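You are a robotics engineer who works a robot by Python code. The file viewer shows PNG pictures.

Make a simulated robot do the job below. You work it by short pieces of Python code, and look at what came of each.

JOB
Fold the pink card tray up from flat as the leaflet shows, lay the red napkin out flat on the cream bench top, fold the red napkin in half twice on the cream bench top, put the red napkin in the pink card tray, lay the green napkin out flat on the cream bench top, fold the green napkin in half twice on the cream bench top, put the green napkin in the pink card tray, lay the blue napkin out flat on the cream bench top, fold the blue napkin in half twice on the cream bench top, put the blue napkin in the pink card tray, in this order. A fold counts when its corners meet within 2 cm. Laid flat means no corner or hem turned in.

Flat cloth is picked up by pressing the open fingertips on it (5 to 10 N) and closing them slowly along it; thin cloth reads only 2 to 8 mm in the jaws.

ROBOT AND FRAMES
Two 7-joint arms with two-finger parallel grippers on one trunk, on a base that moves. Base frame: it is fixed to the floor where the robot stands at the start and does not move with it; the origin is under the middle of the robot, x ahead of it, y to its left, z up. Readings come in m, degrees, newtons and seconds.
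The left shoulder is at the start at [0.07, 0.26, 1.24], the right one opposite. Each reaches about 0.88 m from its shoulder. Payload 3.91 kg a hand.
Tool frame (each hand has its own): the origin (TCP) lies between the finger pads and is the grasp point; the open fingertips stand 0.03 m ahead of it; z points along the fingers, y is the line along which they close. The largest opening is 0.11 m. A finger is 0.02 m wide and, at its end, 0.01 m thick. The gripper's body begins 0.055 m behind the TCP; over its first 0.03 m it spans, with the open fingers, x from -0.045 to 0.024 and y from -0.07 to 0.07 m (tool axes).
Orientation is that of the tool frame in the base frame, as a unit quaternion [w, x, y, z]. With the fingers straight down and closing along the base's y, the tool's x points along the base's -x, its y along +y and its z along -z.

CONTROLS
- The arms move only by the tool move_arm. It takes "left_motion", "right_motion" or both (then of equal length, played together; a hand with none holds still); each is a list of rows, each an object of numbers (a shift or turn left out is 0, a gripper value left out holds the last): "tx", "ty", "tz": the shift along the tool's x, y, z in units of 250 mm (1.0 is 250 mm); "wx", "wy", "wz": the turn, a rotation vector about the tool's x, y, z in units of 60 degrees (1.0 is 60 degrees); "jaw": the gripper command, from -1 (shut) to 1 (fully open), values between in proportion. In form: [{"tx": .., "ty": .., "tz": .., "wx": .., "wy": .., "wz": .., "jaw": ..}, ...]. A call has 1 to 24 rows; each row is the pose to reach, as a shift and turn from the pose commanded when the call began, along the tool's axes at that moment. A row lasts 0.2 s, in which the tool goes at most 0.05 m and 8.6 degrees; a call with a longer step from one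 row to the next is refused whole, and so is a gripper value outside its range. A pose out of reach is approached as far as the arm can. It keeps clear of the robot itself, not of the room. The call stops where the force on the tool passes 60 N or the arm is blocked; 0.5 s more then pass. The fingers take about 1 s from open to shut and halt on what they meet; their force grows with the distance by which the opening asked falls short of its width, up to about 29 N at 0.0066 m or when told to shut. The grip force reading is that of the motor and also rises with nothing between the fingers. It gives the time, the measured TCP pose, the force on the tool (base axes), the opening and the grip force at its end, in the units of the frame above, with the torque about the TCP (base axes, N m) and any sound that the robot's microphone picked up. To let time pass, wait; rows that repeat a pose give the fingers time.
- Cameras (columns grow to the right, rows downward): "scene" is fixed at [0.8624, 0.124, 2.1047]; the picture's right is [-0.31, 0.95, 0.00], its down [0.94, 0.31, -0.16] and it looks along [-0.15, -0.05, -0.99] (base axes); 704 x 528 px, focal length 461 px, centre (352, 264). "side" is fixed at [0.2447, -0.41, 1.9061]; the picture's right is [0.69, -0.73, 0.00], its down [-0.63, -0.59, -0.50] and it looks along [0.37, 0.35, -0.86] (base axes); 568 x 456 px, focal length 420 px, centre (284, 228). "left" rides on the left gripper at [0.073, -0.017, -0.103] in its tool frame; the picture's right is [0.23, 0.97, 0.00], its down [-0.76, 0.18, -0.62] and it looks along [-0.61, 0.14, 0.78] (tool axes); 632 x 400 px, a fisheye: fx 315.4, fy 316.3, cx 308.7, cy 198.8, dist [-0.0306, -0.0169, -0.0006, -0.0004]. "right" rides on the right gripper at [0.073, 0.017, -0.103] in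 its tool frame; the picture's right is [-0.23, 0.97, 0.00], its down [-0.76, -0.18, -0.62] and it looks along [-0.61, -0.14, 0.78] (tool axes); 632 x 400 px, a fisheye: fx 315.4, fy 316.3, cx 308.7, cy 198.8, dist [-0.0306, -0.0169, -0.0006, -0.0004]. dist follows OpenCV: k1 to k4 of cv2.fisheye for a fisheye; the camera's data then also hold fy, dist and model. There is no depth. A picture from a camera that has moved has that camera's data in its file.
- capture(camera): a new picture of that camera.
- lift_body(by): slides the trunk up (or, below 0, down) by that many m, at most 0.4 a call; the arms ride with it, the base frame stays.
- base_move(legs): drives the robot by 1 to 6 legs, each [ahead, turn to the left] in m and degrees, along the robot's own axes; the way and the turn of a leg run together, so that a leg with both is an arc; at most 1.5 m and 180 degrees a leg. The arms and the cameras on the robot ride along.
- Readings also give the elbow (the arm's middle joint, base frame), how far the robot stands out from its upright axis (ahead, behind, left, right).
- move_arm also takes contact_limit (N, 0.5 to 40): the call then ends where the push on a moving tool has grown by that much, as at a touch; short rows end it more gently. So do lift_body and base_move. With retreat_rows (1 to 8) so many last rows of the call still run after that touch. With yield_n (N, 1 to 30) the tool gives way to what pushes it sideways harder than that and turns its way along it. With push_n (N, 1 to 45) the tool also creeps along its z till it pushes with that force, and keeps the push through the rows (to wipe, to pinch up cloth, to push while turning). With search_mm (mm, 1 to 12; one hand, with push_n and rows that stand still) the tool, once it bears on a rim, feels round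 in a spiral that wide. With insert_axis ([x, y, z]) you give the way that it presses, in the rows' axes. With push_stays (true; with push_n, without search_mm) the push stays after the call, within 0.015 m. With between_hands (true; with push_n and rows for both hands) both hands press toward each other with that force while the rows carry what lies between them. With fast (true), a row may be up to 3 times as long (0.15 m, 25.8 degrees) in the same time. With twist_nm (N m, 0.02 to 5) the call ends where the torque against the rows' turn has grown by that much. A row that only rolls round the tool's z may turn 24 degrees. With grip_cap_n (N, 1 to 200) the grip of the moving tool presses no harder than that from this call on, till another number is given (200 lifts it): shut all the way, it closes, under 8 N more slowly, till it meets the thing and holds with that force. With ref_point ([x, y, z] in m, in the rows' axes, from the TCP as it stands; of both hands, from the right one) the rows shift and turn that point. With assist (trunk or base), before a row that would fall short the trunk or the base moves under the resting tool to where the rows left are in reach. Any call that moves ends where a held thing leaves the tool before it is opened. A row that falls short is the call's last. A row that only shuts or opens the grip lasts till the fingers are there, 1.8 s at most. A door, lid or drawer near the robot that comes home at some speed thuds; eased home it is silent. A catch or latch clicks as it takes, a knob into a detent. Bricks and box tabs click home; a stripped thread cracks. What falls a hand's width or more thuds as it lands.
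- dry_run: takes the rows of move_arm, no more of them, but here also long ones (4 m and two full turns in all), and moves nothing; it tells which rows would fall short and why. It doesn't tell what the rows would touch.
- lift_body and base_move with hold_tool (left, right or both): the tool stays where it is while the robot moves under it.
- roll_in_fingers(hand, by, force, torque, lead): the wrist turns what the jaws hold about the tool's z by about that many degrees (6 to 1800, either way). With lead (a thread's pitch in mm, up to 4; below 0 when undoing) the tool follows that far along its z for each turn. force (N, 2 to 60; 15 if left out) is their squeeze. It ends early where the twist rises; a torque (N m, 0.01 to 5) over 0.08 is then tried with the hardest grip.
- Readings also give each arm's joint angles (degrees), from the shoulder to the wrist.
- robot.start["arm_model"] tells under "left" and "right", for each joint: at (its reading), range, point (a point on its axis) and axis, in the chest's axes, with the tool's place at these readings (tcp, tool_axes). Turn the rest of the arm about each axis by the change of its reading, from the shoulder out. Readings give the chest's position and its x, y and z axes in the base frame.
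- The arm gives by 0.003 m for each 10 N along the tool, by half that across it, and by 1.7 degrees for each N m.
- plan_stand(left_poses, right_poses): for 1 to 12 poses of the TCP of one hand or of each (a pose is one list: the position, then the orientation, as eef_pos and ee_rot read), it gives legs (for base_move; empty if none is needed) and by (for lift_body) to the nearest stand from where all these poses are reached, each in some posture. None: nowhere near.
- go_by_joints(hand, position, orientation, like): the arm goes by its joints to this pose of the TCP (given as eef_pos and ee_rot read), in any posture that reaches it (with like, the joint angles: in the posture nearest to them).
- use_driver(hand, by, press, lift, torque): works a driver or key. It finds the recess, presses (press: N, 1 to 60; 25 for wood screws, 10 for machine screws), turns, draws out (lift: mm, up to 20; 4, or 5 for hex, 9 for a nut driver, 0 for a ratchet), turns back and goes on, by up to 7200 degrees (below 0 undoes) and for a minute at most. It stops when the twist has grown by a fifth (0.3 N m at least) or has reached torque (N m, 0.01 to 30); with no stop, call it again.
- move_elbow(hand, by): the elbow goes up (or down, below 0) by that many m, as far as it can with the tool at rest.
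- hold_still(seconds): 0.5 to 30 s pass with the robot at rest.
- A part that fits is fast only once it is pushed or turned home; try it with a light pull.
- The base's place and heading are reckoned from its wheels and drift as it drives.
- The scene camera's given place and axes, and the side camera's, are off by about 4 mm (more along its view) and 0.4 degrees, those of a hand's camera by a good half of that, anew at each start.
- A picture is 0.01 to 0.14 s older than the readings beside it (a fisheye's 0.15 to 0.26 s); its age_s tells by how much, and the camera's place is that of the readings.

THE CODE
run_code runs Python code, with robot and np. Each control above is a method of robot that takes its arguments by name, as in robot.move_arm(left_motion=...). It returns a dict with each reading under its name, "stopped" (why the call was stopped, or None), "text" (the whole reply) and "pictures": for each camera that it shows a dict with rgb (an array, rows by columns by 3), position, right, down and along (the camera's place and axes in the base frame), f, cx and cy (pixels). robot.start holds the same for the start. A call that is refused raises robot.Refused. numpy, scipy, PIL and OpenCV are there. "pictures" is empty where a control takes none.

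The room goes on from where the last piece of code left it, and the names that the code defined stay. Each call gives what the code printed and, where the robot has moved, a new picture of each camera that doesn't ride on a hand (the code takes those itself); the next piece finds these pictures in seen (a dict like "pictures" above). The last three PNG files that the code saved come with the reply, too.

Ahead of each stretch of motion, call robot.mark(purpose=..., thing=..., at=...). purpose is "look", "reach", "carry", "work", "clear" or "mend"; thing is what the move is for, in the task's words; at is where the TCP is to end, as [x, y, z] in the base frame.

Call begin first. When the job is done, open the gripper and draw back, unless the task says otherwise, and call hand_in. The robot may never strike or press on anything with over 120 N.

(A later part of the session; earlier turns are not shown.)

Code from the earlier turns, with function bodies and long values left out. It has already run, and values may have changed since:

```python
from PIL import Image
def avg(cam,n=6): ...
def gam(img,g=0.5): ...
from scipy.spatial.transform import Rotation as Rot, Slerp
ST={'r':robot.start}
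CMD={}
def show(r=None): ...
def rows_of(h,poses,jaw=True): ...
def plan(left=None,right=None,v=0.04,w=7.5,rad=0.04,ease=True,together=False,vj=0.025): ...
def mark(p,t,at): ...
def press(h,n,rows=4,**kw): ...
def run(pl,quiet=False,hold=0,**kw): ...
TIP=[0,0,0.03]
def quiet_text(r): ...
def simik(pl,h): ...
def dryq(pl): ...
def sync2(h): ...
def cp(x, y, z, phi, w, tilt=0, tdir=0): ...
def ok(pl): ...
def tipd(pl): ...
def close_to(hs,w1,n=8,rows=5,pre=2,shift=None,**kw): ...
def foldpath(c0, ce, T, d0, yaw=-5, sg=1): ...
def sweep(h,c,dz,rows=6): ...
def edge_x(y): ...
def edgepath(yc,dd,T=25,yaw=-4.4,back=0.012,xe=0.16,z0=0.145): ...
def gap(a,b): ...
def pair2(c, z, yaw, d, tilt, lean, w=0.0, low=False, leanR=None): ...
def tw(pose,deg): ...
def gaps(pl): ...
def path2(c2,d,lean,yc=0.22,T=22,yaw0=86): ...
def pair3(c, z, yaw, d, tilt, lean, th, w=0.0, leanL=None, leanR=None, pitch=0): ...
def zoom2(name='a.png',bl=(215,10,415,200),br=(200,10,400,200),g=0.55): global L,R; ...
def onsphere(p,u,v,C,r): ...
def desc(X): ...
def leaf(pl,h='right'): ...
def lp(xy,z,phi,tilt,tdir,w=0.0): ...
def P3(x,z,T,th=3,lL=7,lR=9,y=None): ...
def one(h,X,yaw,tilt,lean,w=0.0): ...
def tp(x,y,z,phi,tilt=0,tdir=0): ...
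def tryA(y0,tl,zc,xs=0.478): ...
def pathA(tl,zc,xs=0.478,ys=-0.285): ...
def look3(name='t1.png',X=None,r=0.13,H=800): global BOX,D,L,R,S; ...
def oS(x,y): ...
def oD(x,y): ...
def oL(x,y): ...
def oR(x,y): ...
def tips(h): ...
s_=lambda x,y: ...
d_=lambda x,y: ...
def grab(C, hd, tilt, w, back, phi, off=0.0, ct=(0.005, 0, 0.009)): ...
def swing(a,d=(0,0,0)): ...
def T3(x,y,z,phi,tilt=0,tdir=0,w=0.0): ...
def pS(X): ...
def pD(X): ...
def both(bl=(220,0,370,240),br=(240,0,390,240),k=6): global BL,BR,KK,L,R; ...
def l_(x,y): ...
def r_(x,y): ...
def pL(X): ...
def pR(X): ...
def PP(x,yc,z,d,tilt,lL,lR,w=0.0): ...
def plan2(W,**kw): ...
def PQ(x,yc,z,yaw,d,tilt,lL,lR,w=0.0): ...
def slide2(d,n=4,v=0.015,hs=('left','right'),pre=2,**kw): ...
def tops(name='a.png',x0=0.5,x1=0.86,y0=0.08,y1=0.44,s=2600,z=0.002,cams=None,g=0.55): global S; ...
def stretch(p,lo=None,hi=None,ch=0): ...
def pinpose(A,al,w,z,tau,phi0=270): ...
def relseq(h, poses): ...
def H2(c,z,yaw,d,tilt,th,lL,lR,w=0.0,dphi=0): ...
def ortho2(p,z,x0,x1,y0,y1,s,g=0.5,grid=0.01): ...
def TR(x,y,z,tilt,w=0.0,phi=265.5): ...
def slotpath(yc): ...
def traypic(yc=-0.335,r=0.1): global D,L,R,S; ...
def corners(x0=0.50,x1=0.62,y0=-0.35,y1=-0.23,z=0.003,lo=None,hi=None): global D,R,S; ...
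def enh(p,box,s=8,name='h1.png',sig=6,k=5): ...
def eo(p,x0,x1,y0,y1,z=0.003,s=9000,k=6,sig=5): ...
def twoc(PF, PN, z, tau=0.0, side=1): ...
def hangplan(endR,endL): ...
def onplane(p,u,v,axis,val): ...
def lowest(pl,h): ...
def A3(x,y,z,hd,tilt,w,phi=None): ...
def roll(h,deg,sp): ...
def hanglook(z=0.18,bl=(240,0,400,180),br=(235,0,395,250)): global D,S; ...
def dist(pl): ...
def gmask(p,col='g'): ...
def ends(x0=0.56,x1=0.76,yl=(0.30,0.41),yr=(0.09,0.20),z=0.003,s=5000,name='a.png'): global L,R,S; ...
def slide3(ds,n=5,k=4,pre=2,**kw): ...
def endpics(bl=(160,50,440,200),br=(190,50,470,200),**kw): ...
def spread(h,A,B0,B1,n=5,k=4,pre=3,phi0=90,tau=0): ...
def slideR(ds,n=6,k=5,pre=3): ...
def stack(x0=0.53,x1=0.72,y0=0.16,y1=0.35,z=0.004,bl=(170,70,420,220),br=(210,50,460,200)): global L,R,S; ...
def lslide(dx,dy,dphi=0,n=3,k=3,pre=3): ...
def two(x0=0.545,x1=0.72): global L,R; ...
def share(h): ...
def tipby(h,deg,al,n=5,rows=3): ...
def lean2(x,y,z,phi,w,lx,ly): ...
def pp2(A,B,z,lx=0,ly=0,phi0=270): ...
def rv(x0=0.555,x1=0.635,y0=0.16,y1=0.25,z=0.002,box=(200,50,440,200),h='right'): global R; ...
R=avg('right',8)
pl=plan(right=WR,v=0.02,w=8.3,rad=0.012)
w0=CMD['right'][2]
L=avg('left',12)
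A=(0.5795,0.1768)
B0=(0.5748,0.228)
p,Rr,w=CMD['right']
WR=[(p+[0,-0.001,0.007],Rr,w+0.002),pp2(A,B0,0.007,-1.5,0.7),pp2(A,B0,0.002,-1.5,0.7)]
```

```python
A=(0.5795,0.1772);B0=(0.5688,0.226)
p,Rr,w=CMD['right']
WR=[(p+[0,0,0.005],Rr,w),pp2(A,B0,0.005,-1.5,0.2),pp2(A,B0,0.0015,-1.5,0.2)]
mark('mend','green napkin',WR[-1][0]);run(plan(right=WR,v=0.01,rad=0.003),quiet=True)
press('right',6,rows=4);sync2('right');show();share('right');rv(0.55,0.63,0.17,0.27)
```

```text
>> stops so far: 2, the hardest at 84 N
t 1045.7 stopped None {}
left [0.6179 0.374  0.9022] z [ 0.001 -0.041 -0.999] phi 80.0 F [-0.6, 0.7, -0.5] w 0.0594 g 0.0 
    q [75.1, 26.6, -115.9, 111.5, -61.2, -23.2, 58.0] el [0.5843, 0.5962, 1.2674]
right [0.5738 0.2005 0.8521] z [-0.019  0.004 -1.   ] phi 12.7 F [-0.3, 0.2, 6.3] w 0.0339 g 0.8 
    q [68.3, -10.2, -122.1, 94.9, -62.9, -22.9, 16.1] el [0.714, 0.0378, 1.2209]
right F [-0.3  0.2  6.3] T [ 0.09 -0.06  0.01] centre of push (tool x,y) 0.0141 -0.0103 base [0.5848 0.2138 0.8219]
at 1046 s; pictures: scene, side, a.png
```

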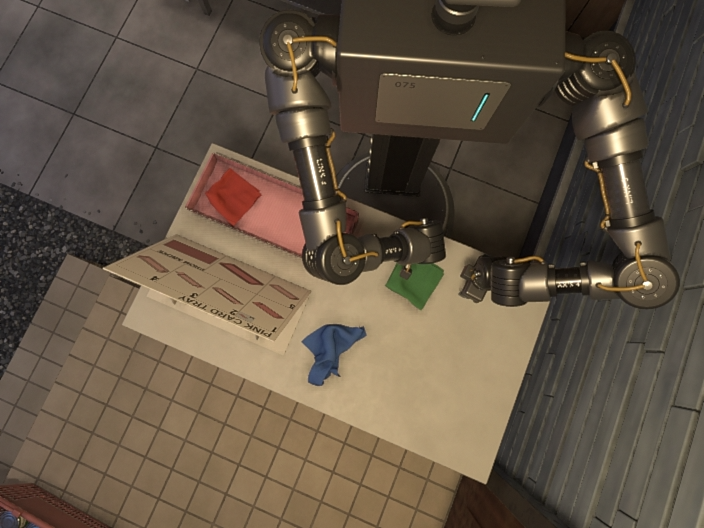

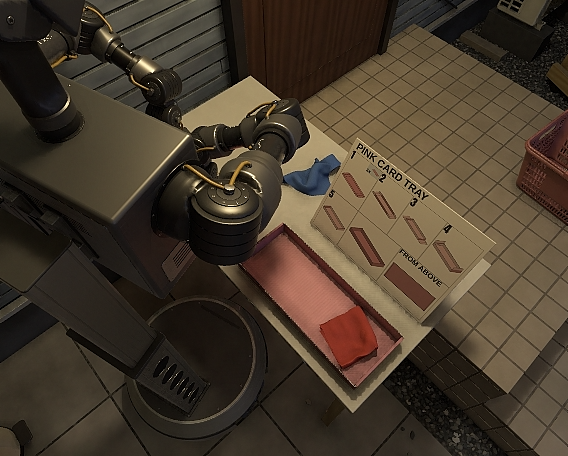

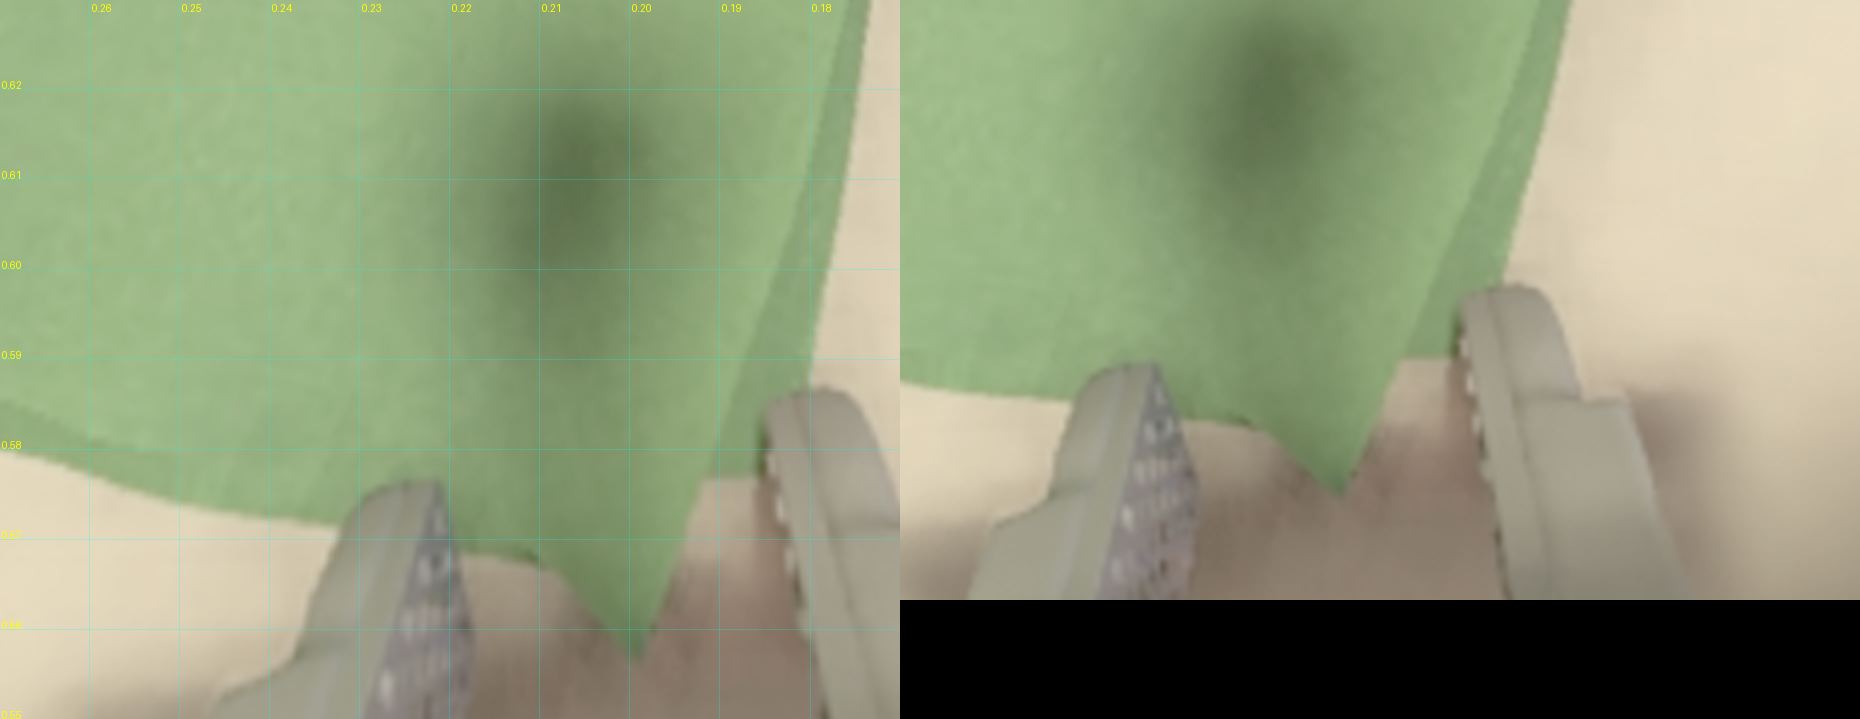

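```python
p,Rr,w=CMD['right'];d=np.array([np.cos(np.radians(102)),np.sin(np.radians(102)),0])
dR=Rot.from_rotvec(np.cross([0,0,1],d)*np.radians(-0.45));t=p+Rr.apply(TIP);R2=dR*Rr
C0=list(CMD['right']);P=[pp2(A,np.array(B0)+np.array([-0.0005,-0.009])*i/4,0.001) for i in range(5)]
CMD['right']=[t-R2.apply(TIP),R2,w];seq=[tuple(CMD['right'])]*2+relseq('right',P);CMD['right']=C0
r=robot.move_arm(right_motion=rows_of('right',seq),push_n=6);ST['r']=r;CMD['right'][2]=seq[-1][2];sync2('right')
show();share('right');rv(0.55,0.63,0.17,0.27);Image.open('a.png').save('b.png')
L=avg('left',12);ortho2(L,0.002,0.57,0.68,0.26,0.34,9000,0.48,0.01).save('a.png')
```

```text
t 1047.3 stopped None {}
left [0.618  0.3741 0.9022] z [ 0.001 -0.041 -0.999] phi 80.0 F [0.0, 0.9, 0.7] w 0.0594 g 0.1 
    q [75.1, 26.6, -115.9, 111.5, -61.2, -23.2, 58.0] el [0.5843, 0.5962, 1.2674]
right [0.5739 0.1961 0.8523] z [-0.022  0.011 -1.   ] phi 15.9 F [0.5, 1.1, 6.7] w 0.0259 g 0.9 
    q [68.6, -9.5, -122.6, 95.9, -62.0, -23.1, 13.0] el [0.7198, 0.0339, 1.2203]
right F [0.5 1.1 6.7] T [ 0.11 -0.1   0.01] centre of push (tool x,y) 0.0159 -0.0071 base [0.5866 0.2076 0.8221]
at 1047 s; pictures: scene, side, b.png, a.png
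```

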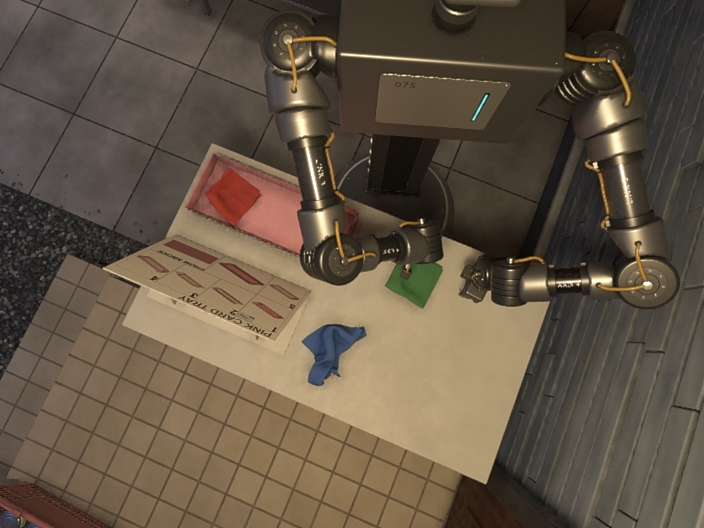

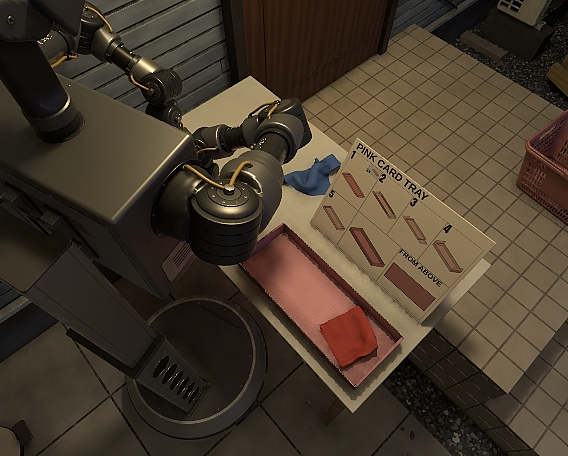

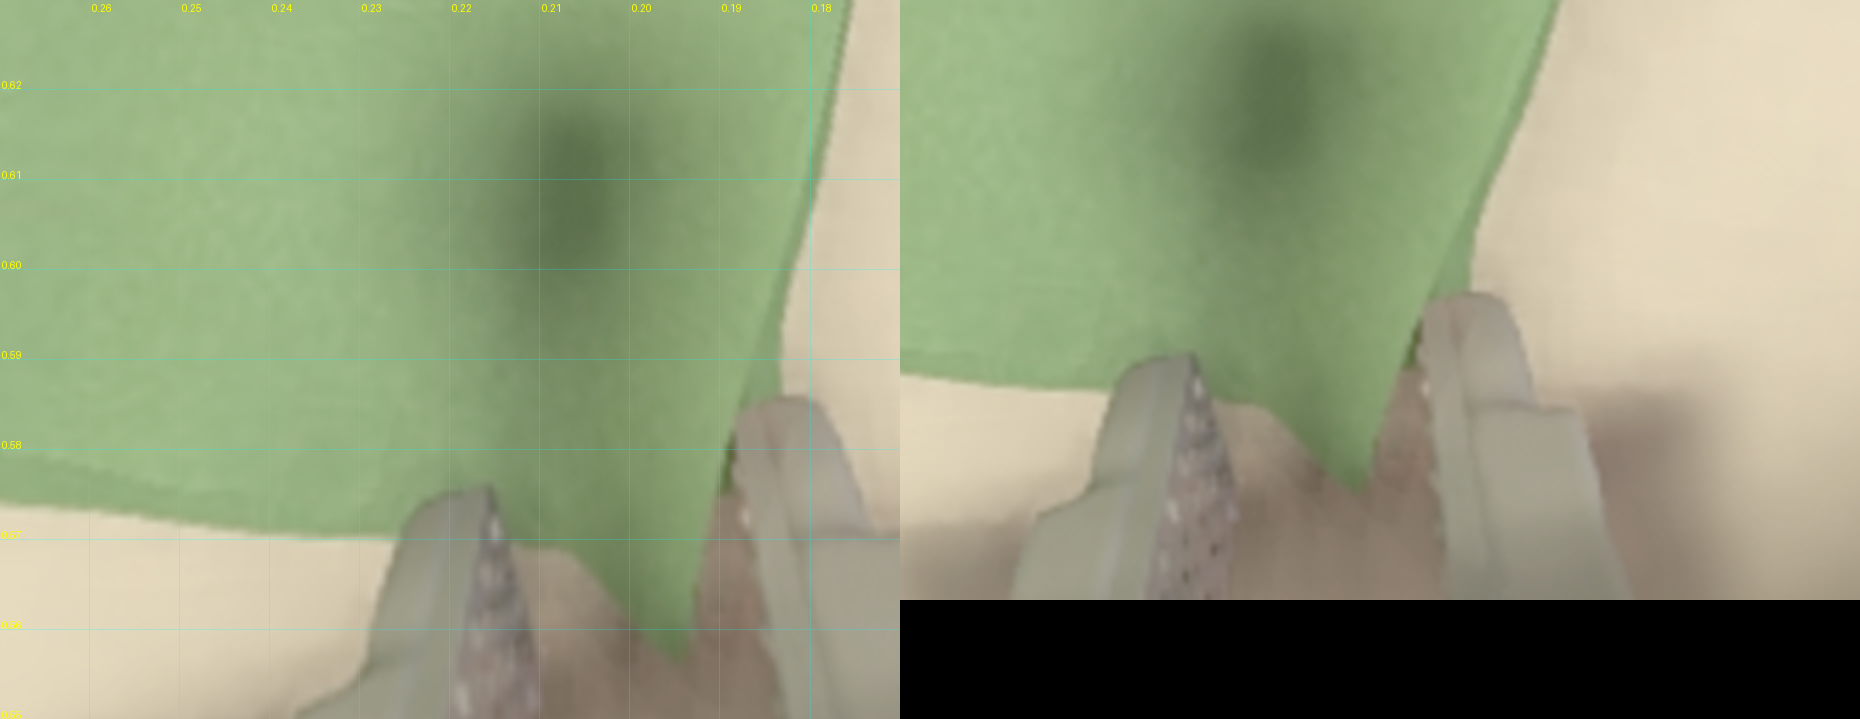

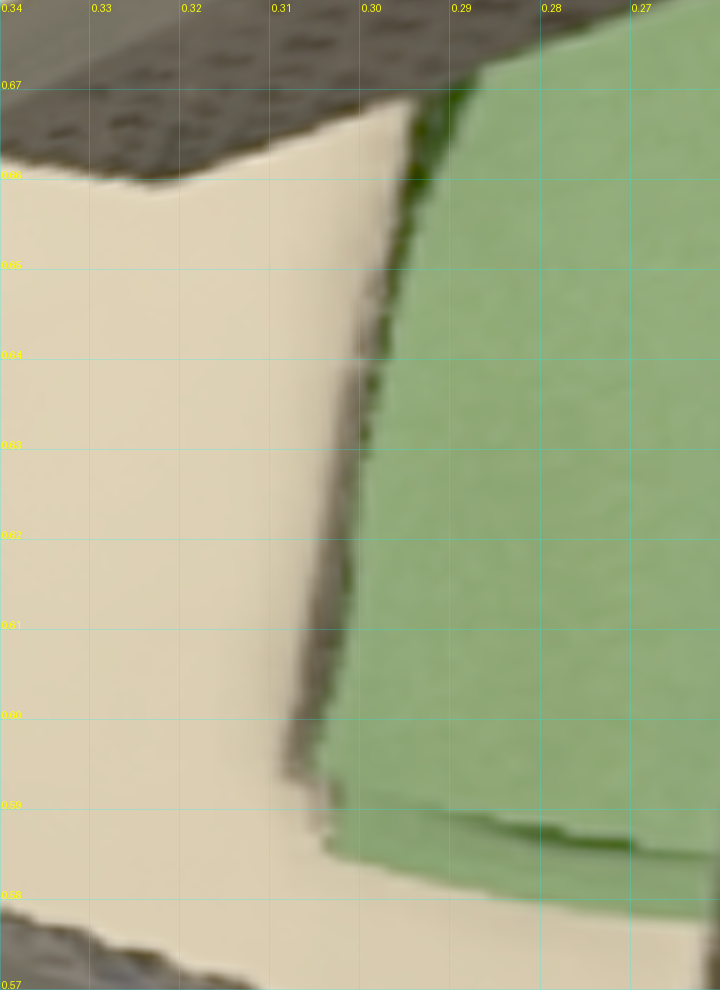

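```python
Tt=np.array([0.585,0.303]);hc=127.0;uc=np.array([np.cos(np.radians(hc)),np.sin(np.radians(hc))])  # uc points out through the tip
w=0.062;c=Tt+uc*(0.006-(w+0.005)/2)
p,Rr,w_=CMD['right']
WR=[(p+[0,0,0.02],Rr,w_+0.004),cp(0.59,0.235,0.04,388,0.05),cp(c[0],c[1],0.035,270+hc,w)]
pl_=CMD['left']
for tgt in ((0.72,0.385,0.10,50),(0.75,0.38,0.10,30),(0.74,0.39,0.13,0)):
    WL=[cp(0.65,0.385,0.07,75,0.055),cp(tgt[0]-0.02,tgt[1],tgt[2]-0.01,(75+tgt[3])/2,0.05),cp(*tgt,0.05)]
    pl=plan(left=WL,right=WR,v=0.03,w=8,rad=0.015,together=True);print(tgt,len(pl['left']),dryq(pl)[:150],gaps(pl),simik(pl,'left')[0].max(),round(gap(WL[-1],cp(c[0],c[1],0.003,270+hc,w)),3))
```

```text
(0.72, 0.385, 0.1, 50) 7 every row is in reach 0.018 0.59 0.024
(0.75, 0.38, 0.1, 30) 9 every row is in reach 0.034 0.59 0.038
(0.74, 0.39, 0.13, 0) 13 every row is in reach 0.016 0.59 0.042
at 1047 s; pictures: scene, side
```

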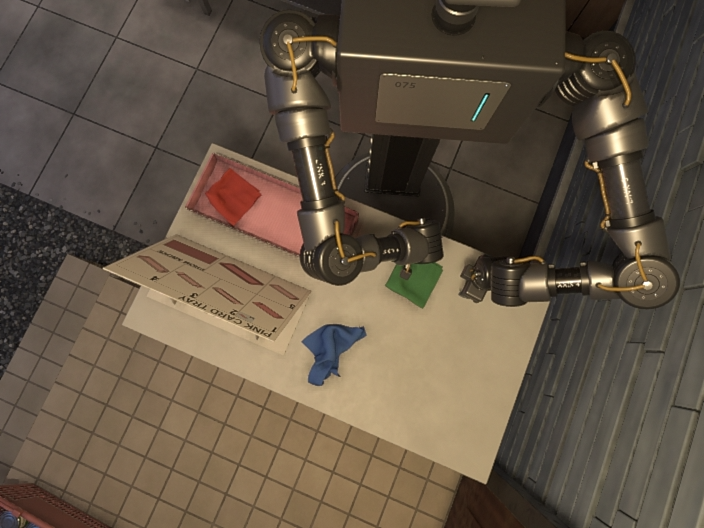

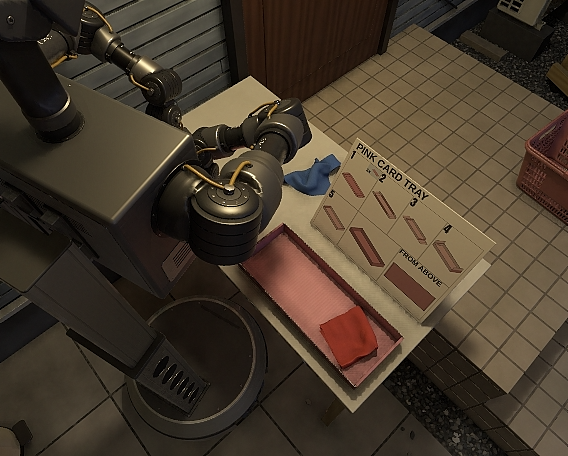

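```python
tgt=(0.75,0.38,0.10,30)
WL=[cp(0.65,0.385,0.07,75,0.055),cp(tgt[0]-0.02,tgt[1],tgt[2]-0.01,(75+tgt[3])/2,0.05),cp(*tgt,0.05)]
pl=plan(left=WL,right=WR,v=0.03,w=8,rad=0.015,together=True)
mark('reach','green napkin',cp(c[0],c[1],0.003,270+hc,w)[0]);run(pl)
stack(0.54,0.74,0.15,0.35,z=0.003,bl=(200,140,450,290),br=(170,20,450,200))
```

```text
t 1049.5 stopped None {}
left [0.7489 0.3813 0.9503] z [-0.003 -0.003 -1.   ] phi 30.0 F [-0.3, -0.1, 0.0] w 0.0501 g 0.0 
    q [87.0, 17.0, -119.5, 90.2, -59.5, -2.7, -0.4] el [0.6274, 0.5434, 1.3317]
right [0.603  0.2793 0.8855] z [ 0.001 -0.004 -1.   ] phi 37.1 F [-0.3, 0.2, 1.4] w 0.062 g 0.1 
    q [72.0, -18.9, -117.4, 80.3, -66.3, -13.2, -13.1] el [0.695, 0.0912, 1.2483]
at 1049 s; pictures: scene, side, a.png, h1.png, c.png
```

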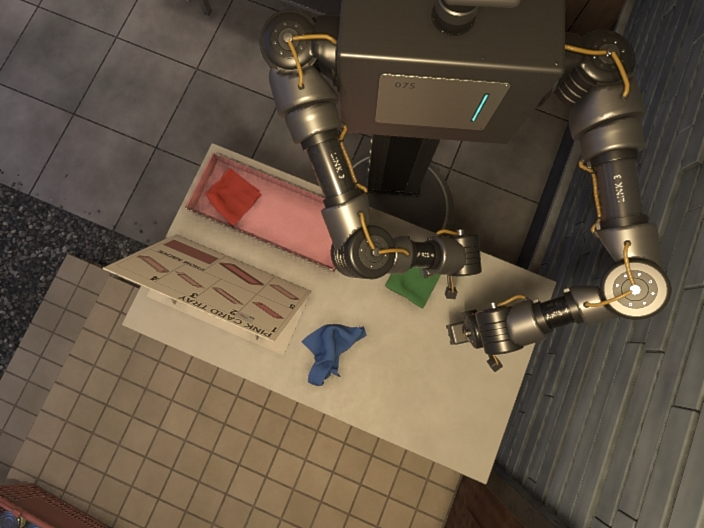

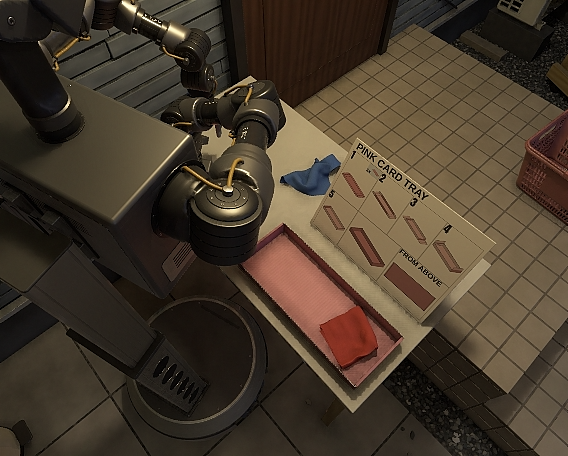

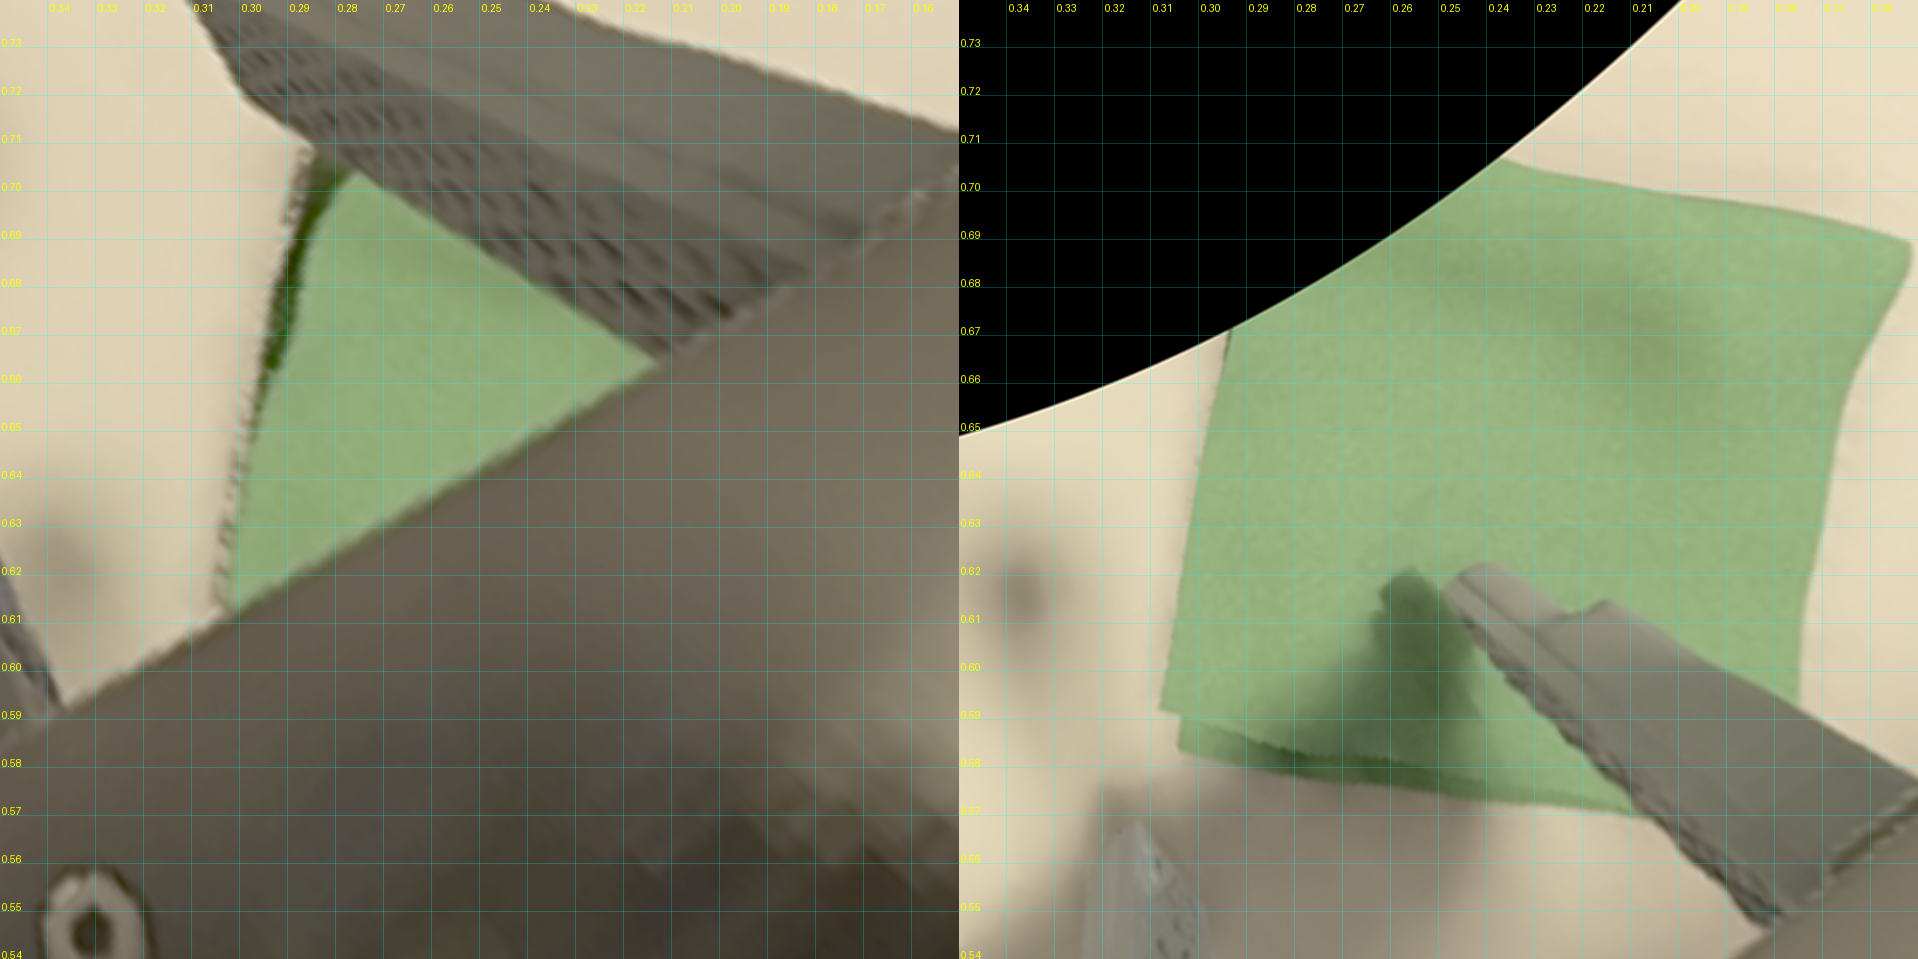

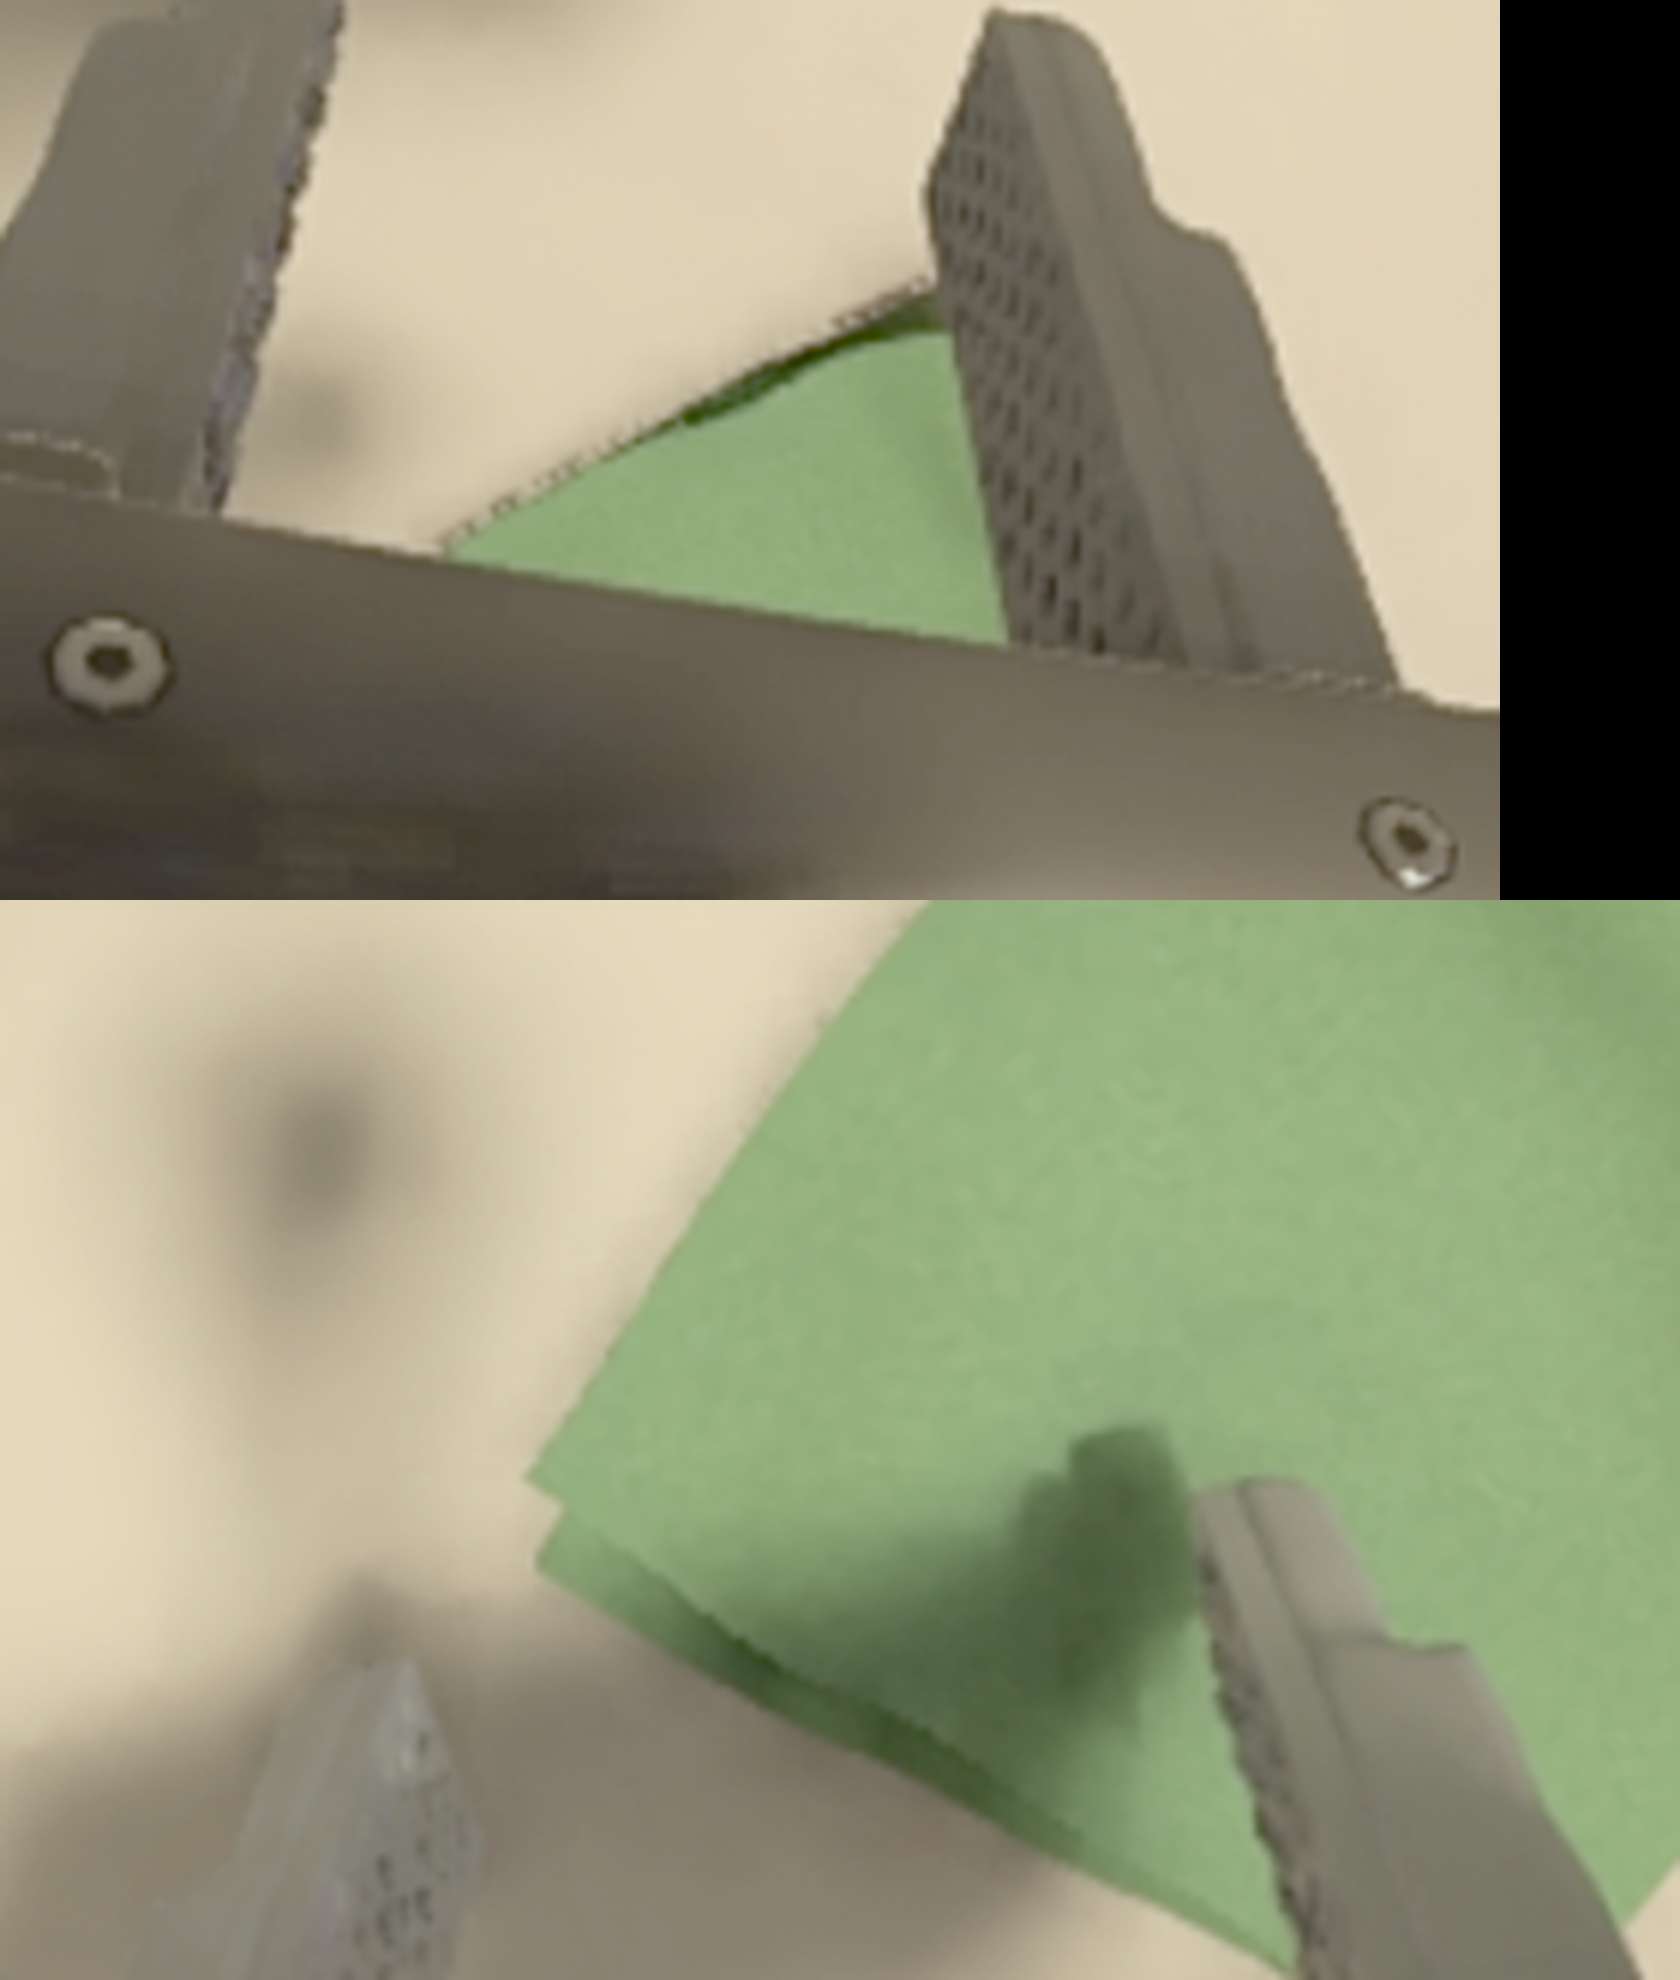

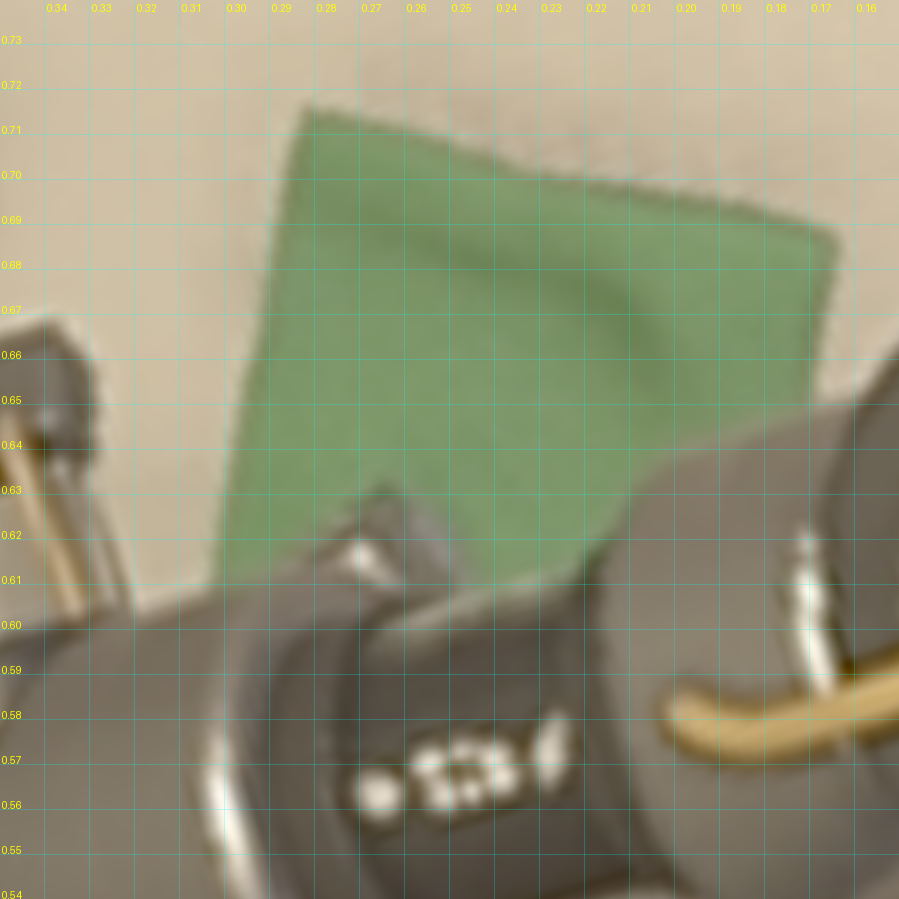

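```python
Tt=np.array([0.588,0.306]);w=0.062;c=Tt+uc*(0.007-(w+0.005)/2);UC=np.array([uc[0],uc[1],0])
pl=plan(right=[cp(c[0],c[1],0.015,270+hc,w,-1.2,hc),cp(c[0],c[1],0.002,270+hc,w,-1.2,hc)],v=0.014,rad=0.005);print(dryq(pl))
run(pl,quiet=True);press('right',9,rows=4);sync2('right');show();share('right')
def rc(box=(170,10,450,210),k=6,g=0.5,h='right',n=12,name='h1.png'):
    global R
    R=avg(h,n);b=Image.fromarray(gam(R['rgb'],g)).crop(box);b.resize((b.width*k,b.height*k),Image.LANCZOS).save(name)
rc()
```

```text
every row is in reach
  >> stops so far: 2, the hardest at 84 N
t 1051.7 stopped None {}
left [0.7481 0.3832 0.949 ] z [-0.003 -0.003 -1.   ] phi 30.1 F [-0.3, -0.4, 0.3] w 0.0501 g 0.0 
    q [86.9, 17.0, -119.6, 90.0, -59.4, -2.8, -0.5] el [0.6274, 0.5434, 1.3317]
right [0.6042 0.2858 0.8515] z [ 0.02  -0.023 -1.   ] phi 37.1 F [0.0, -0.1, 9.0] w 0.0621 g 0.5 
    q [66.1, -20.4, -117.8, 71.2, -66.5, -15.9, -19.5] el [0.6763, 0.0949, 1.2181]
right F [ 0.  -0.1  9. ] T [-0.25 -0.17 -0.03] centre of push (tool x,y) -0.0017 0.0324 base [0.623  0.2583 0.8225]
at 1052 s; pictures: scene, side, h1.png
```

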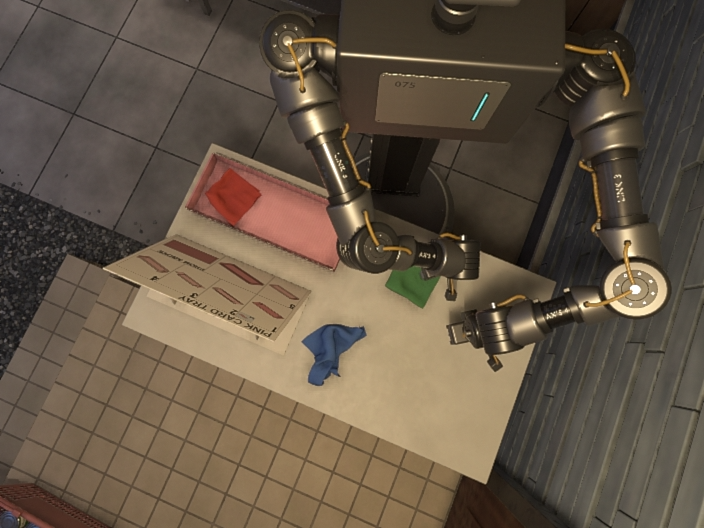

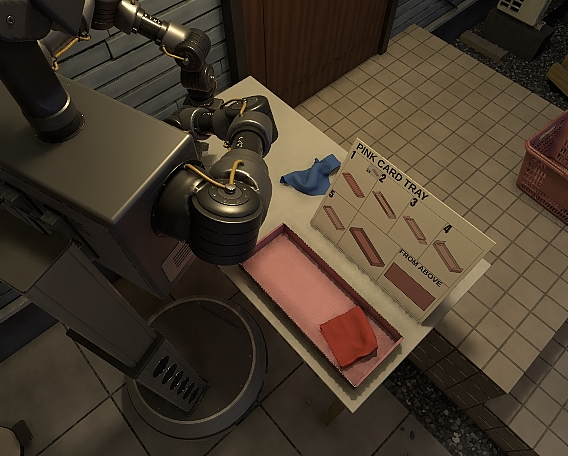

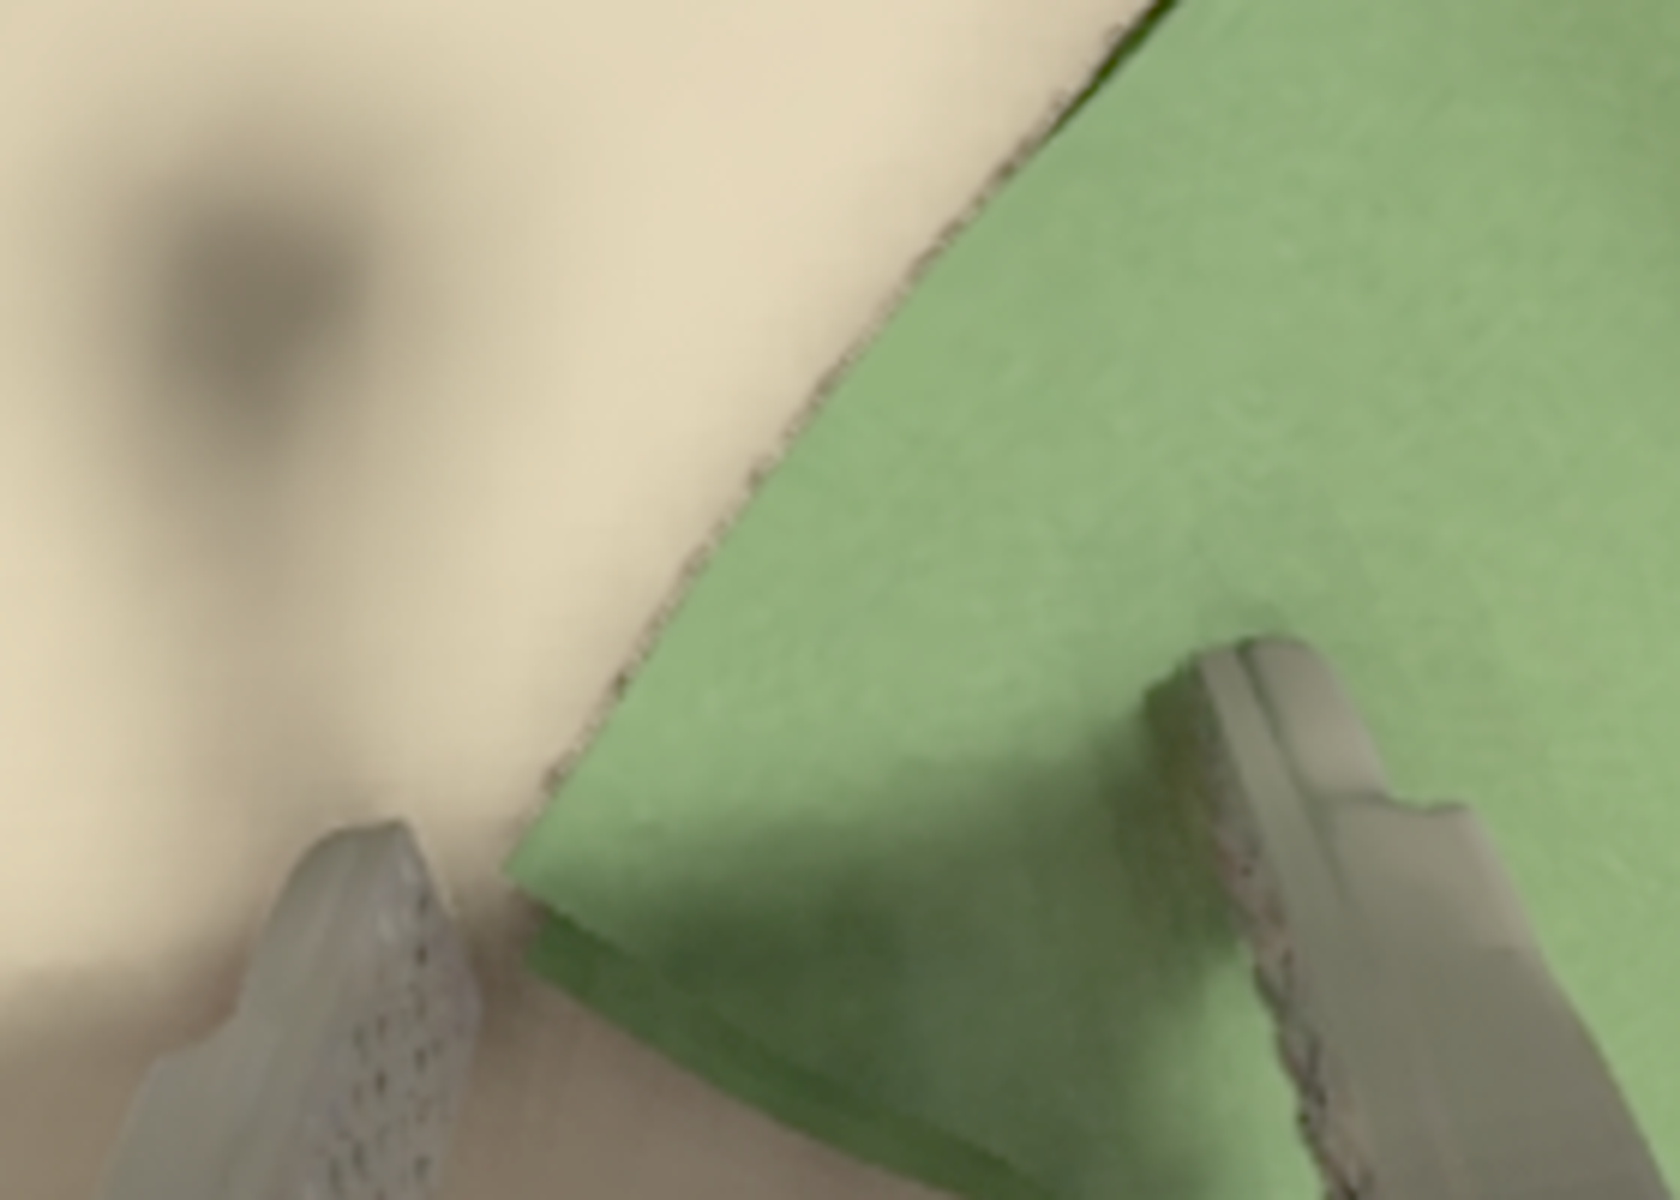

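```python
tipby('right',-0.8,hc,n=9,rows=3);show();share('right')
```

```text
t 1052.5 stopped None {}
left [0.7482 0.3831 0.9491] z [-0.003 -0.003 -1.   ] phi 30.1 F [0.0, -0.4, -0.5] w 0.0501 g 0.1 
    q [86.9, 17.1, -119.6, 90.0, -59.4, -2.8, -0.5] el [0.6274, 0.5434, 1.3317]
right [0.6042 0.2859 0.8515] z [ 0.021 -0.025 -0.999] phi 37.1 F [1.5, -1.1, 8.8] w 0.062 g 0.1 
    q [66.1, -20.6, -117.9, 70.9, -66.7, -15.9, -19.4] el [0.6783, 0.0935, 1.2214]
right F [ 1.5 -1.1  8.8] T [-0.13 -0.05 -0.02] centre of push (tool x,y) -0.0064 0.0082 base [0.6047 0.2748 0.8218]
at 1053 s; pictures: scene, side
```

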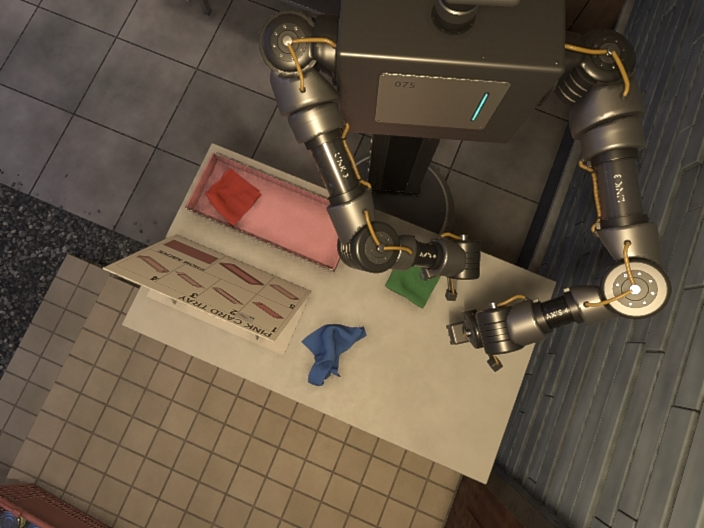

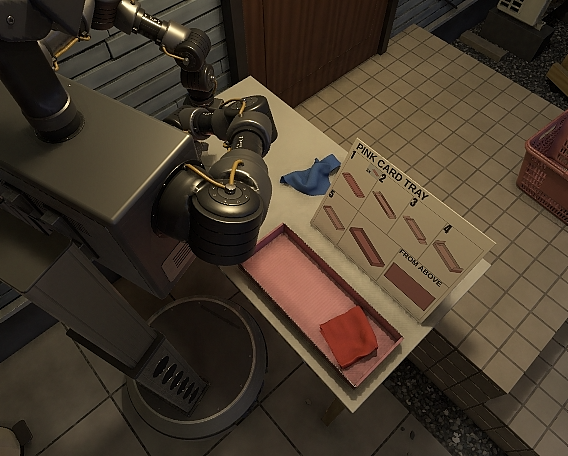

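```python
def pusher(h,w1,al,n=9,rows=5,pre=0,th=0.0025,extra=0):
    # the finger on the side of heading al sweeps in, the other stands; the hand tips so that both stay down
    p,Rr,w0=CMD[h];d=np.array([np.cos(np.radians(al)),np.sin(np.radians(al)),0]);t=p+Rr.apply(TIP);seq=[(p,Rr,w0)]*pre
    for i in range(rows):
        w=w0+(w1-w0)*(i+1)/rows;a=min(th/(w+0.015),0.09)-min(th/(w0+0.015),0.09)
        R2=Rot.from_rotvec(np.cross([0,0,1],d)*a)*Rr;seq.append((t+d*(w-w0)/2-R2.apply(TIP),R2,w))
    seq+=[seq[-1]]*extra
    r=robot.move_arm(**{h+'_motion':rows_of(h,seq)},push_n=n);ST['r']=r;CMD[h][2]=w1;sync2(h)
    if quiet_text(r): print(quiet_text(r))
pusher('right',0.034,hc,rows=6);show();share('right');rc()
```

```text
t 1054.1 stopped None {}
left [0.7486 0.3816 0.9504] z [-0.003 -0.003 -1.   ] phi 30.1 F [-0.4, 0.2, 0.2] w 0.0501 g 0.2 
    q [86.9, 17.1, -119.6, 90.0, -59.4, -2.8, -0.5] el [0.6274, 0.5434, 1.3317]
right [0.6106 0.2758 0.8514] z [ 0.032 -0.038 -0.999] phi 37.0 F [-2.2, 0.4, 8.4] w 0.0321 g 0.0 
    q [66.6, -19.5, -118.1, 72.0, -67.3, -16.1, -19.2] el [0.6815, 0.0915, 1.2216]
right F [-2.2  0.4  8.4] T [-0.13 -0.02 -0.04] centre of push (tool x,y) -0.0023 0.018 base [0.6206 0.2589 0.8223]
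at 1054 s; pictures: scene, side, h1.png
```

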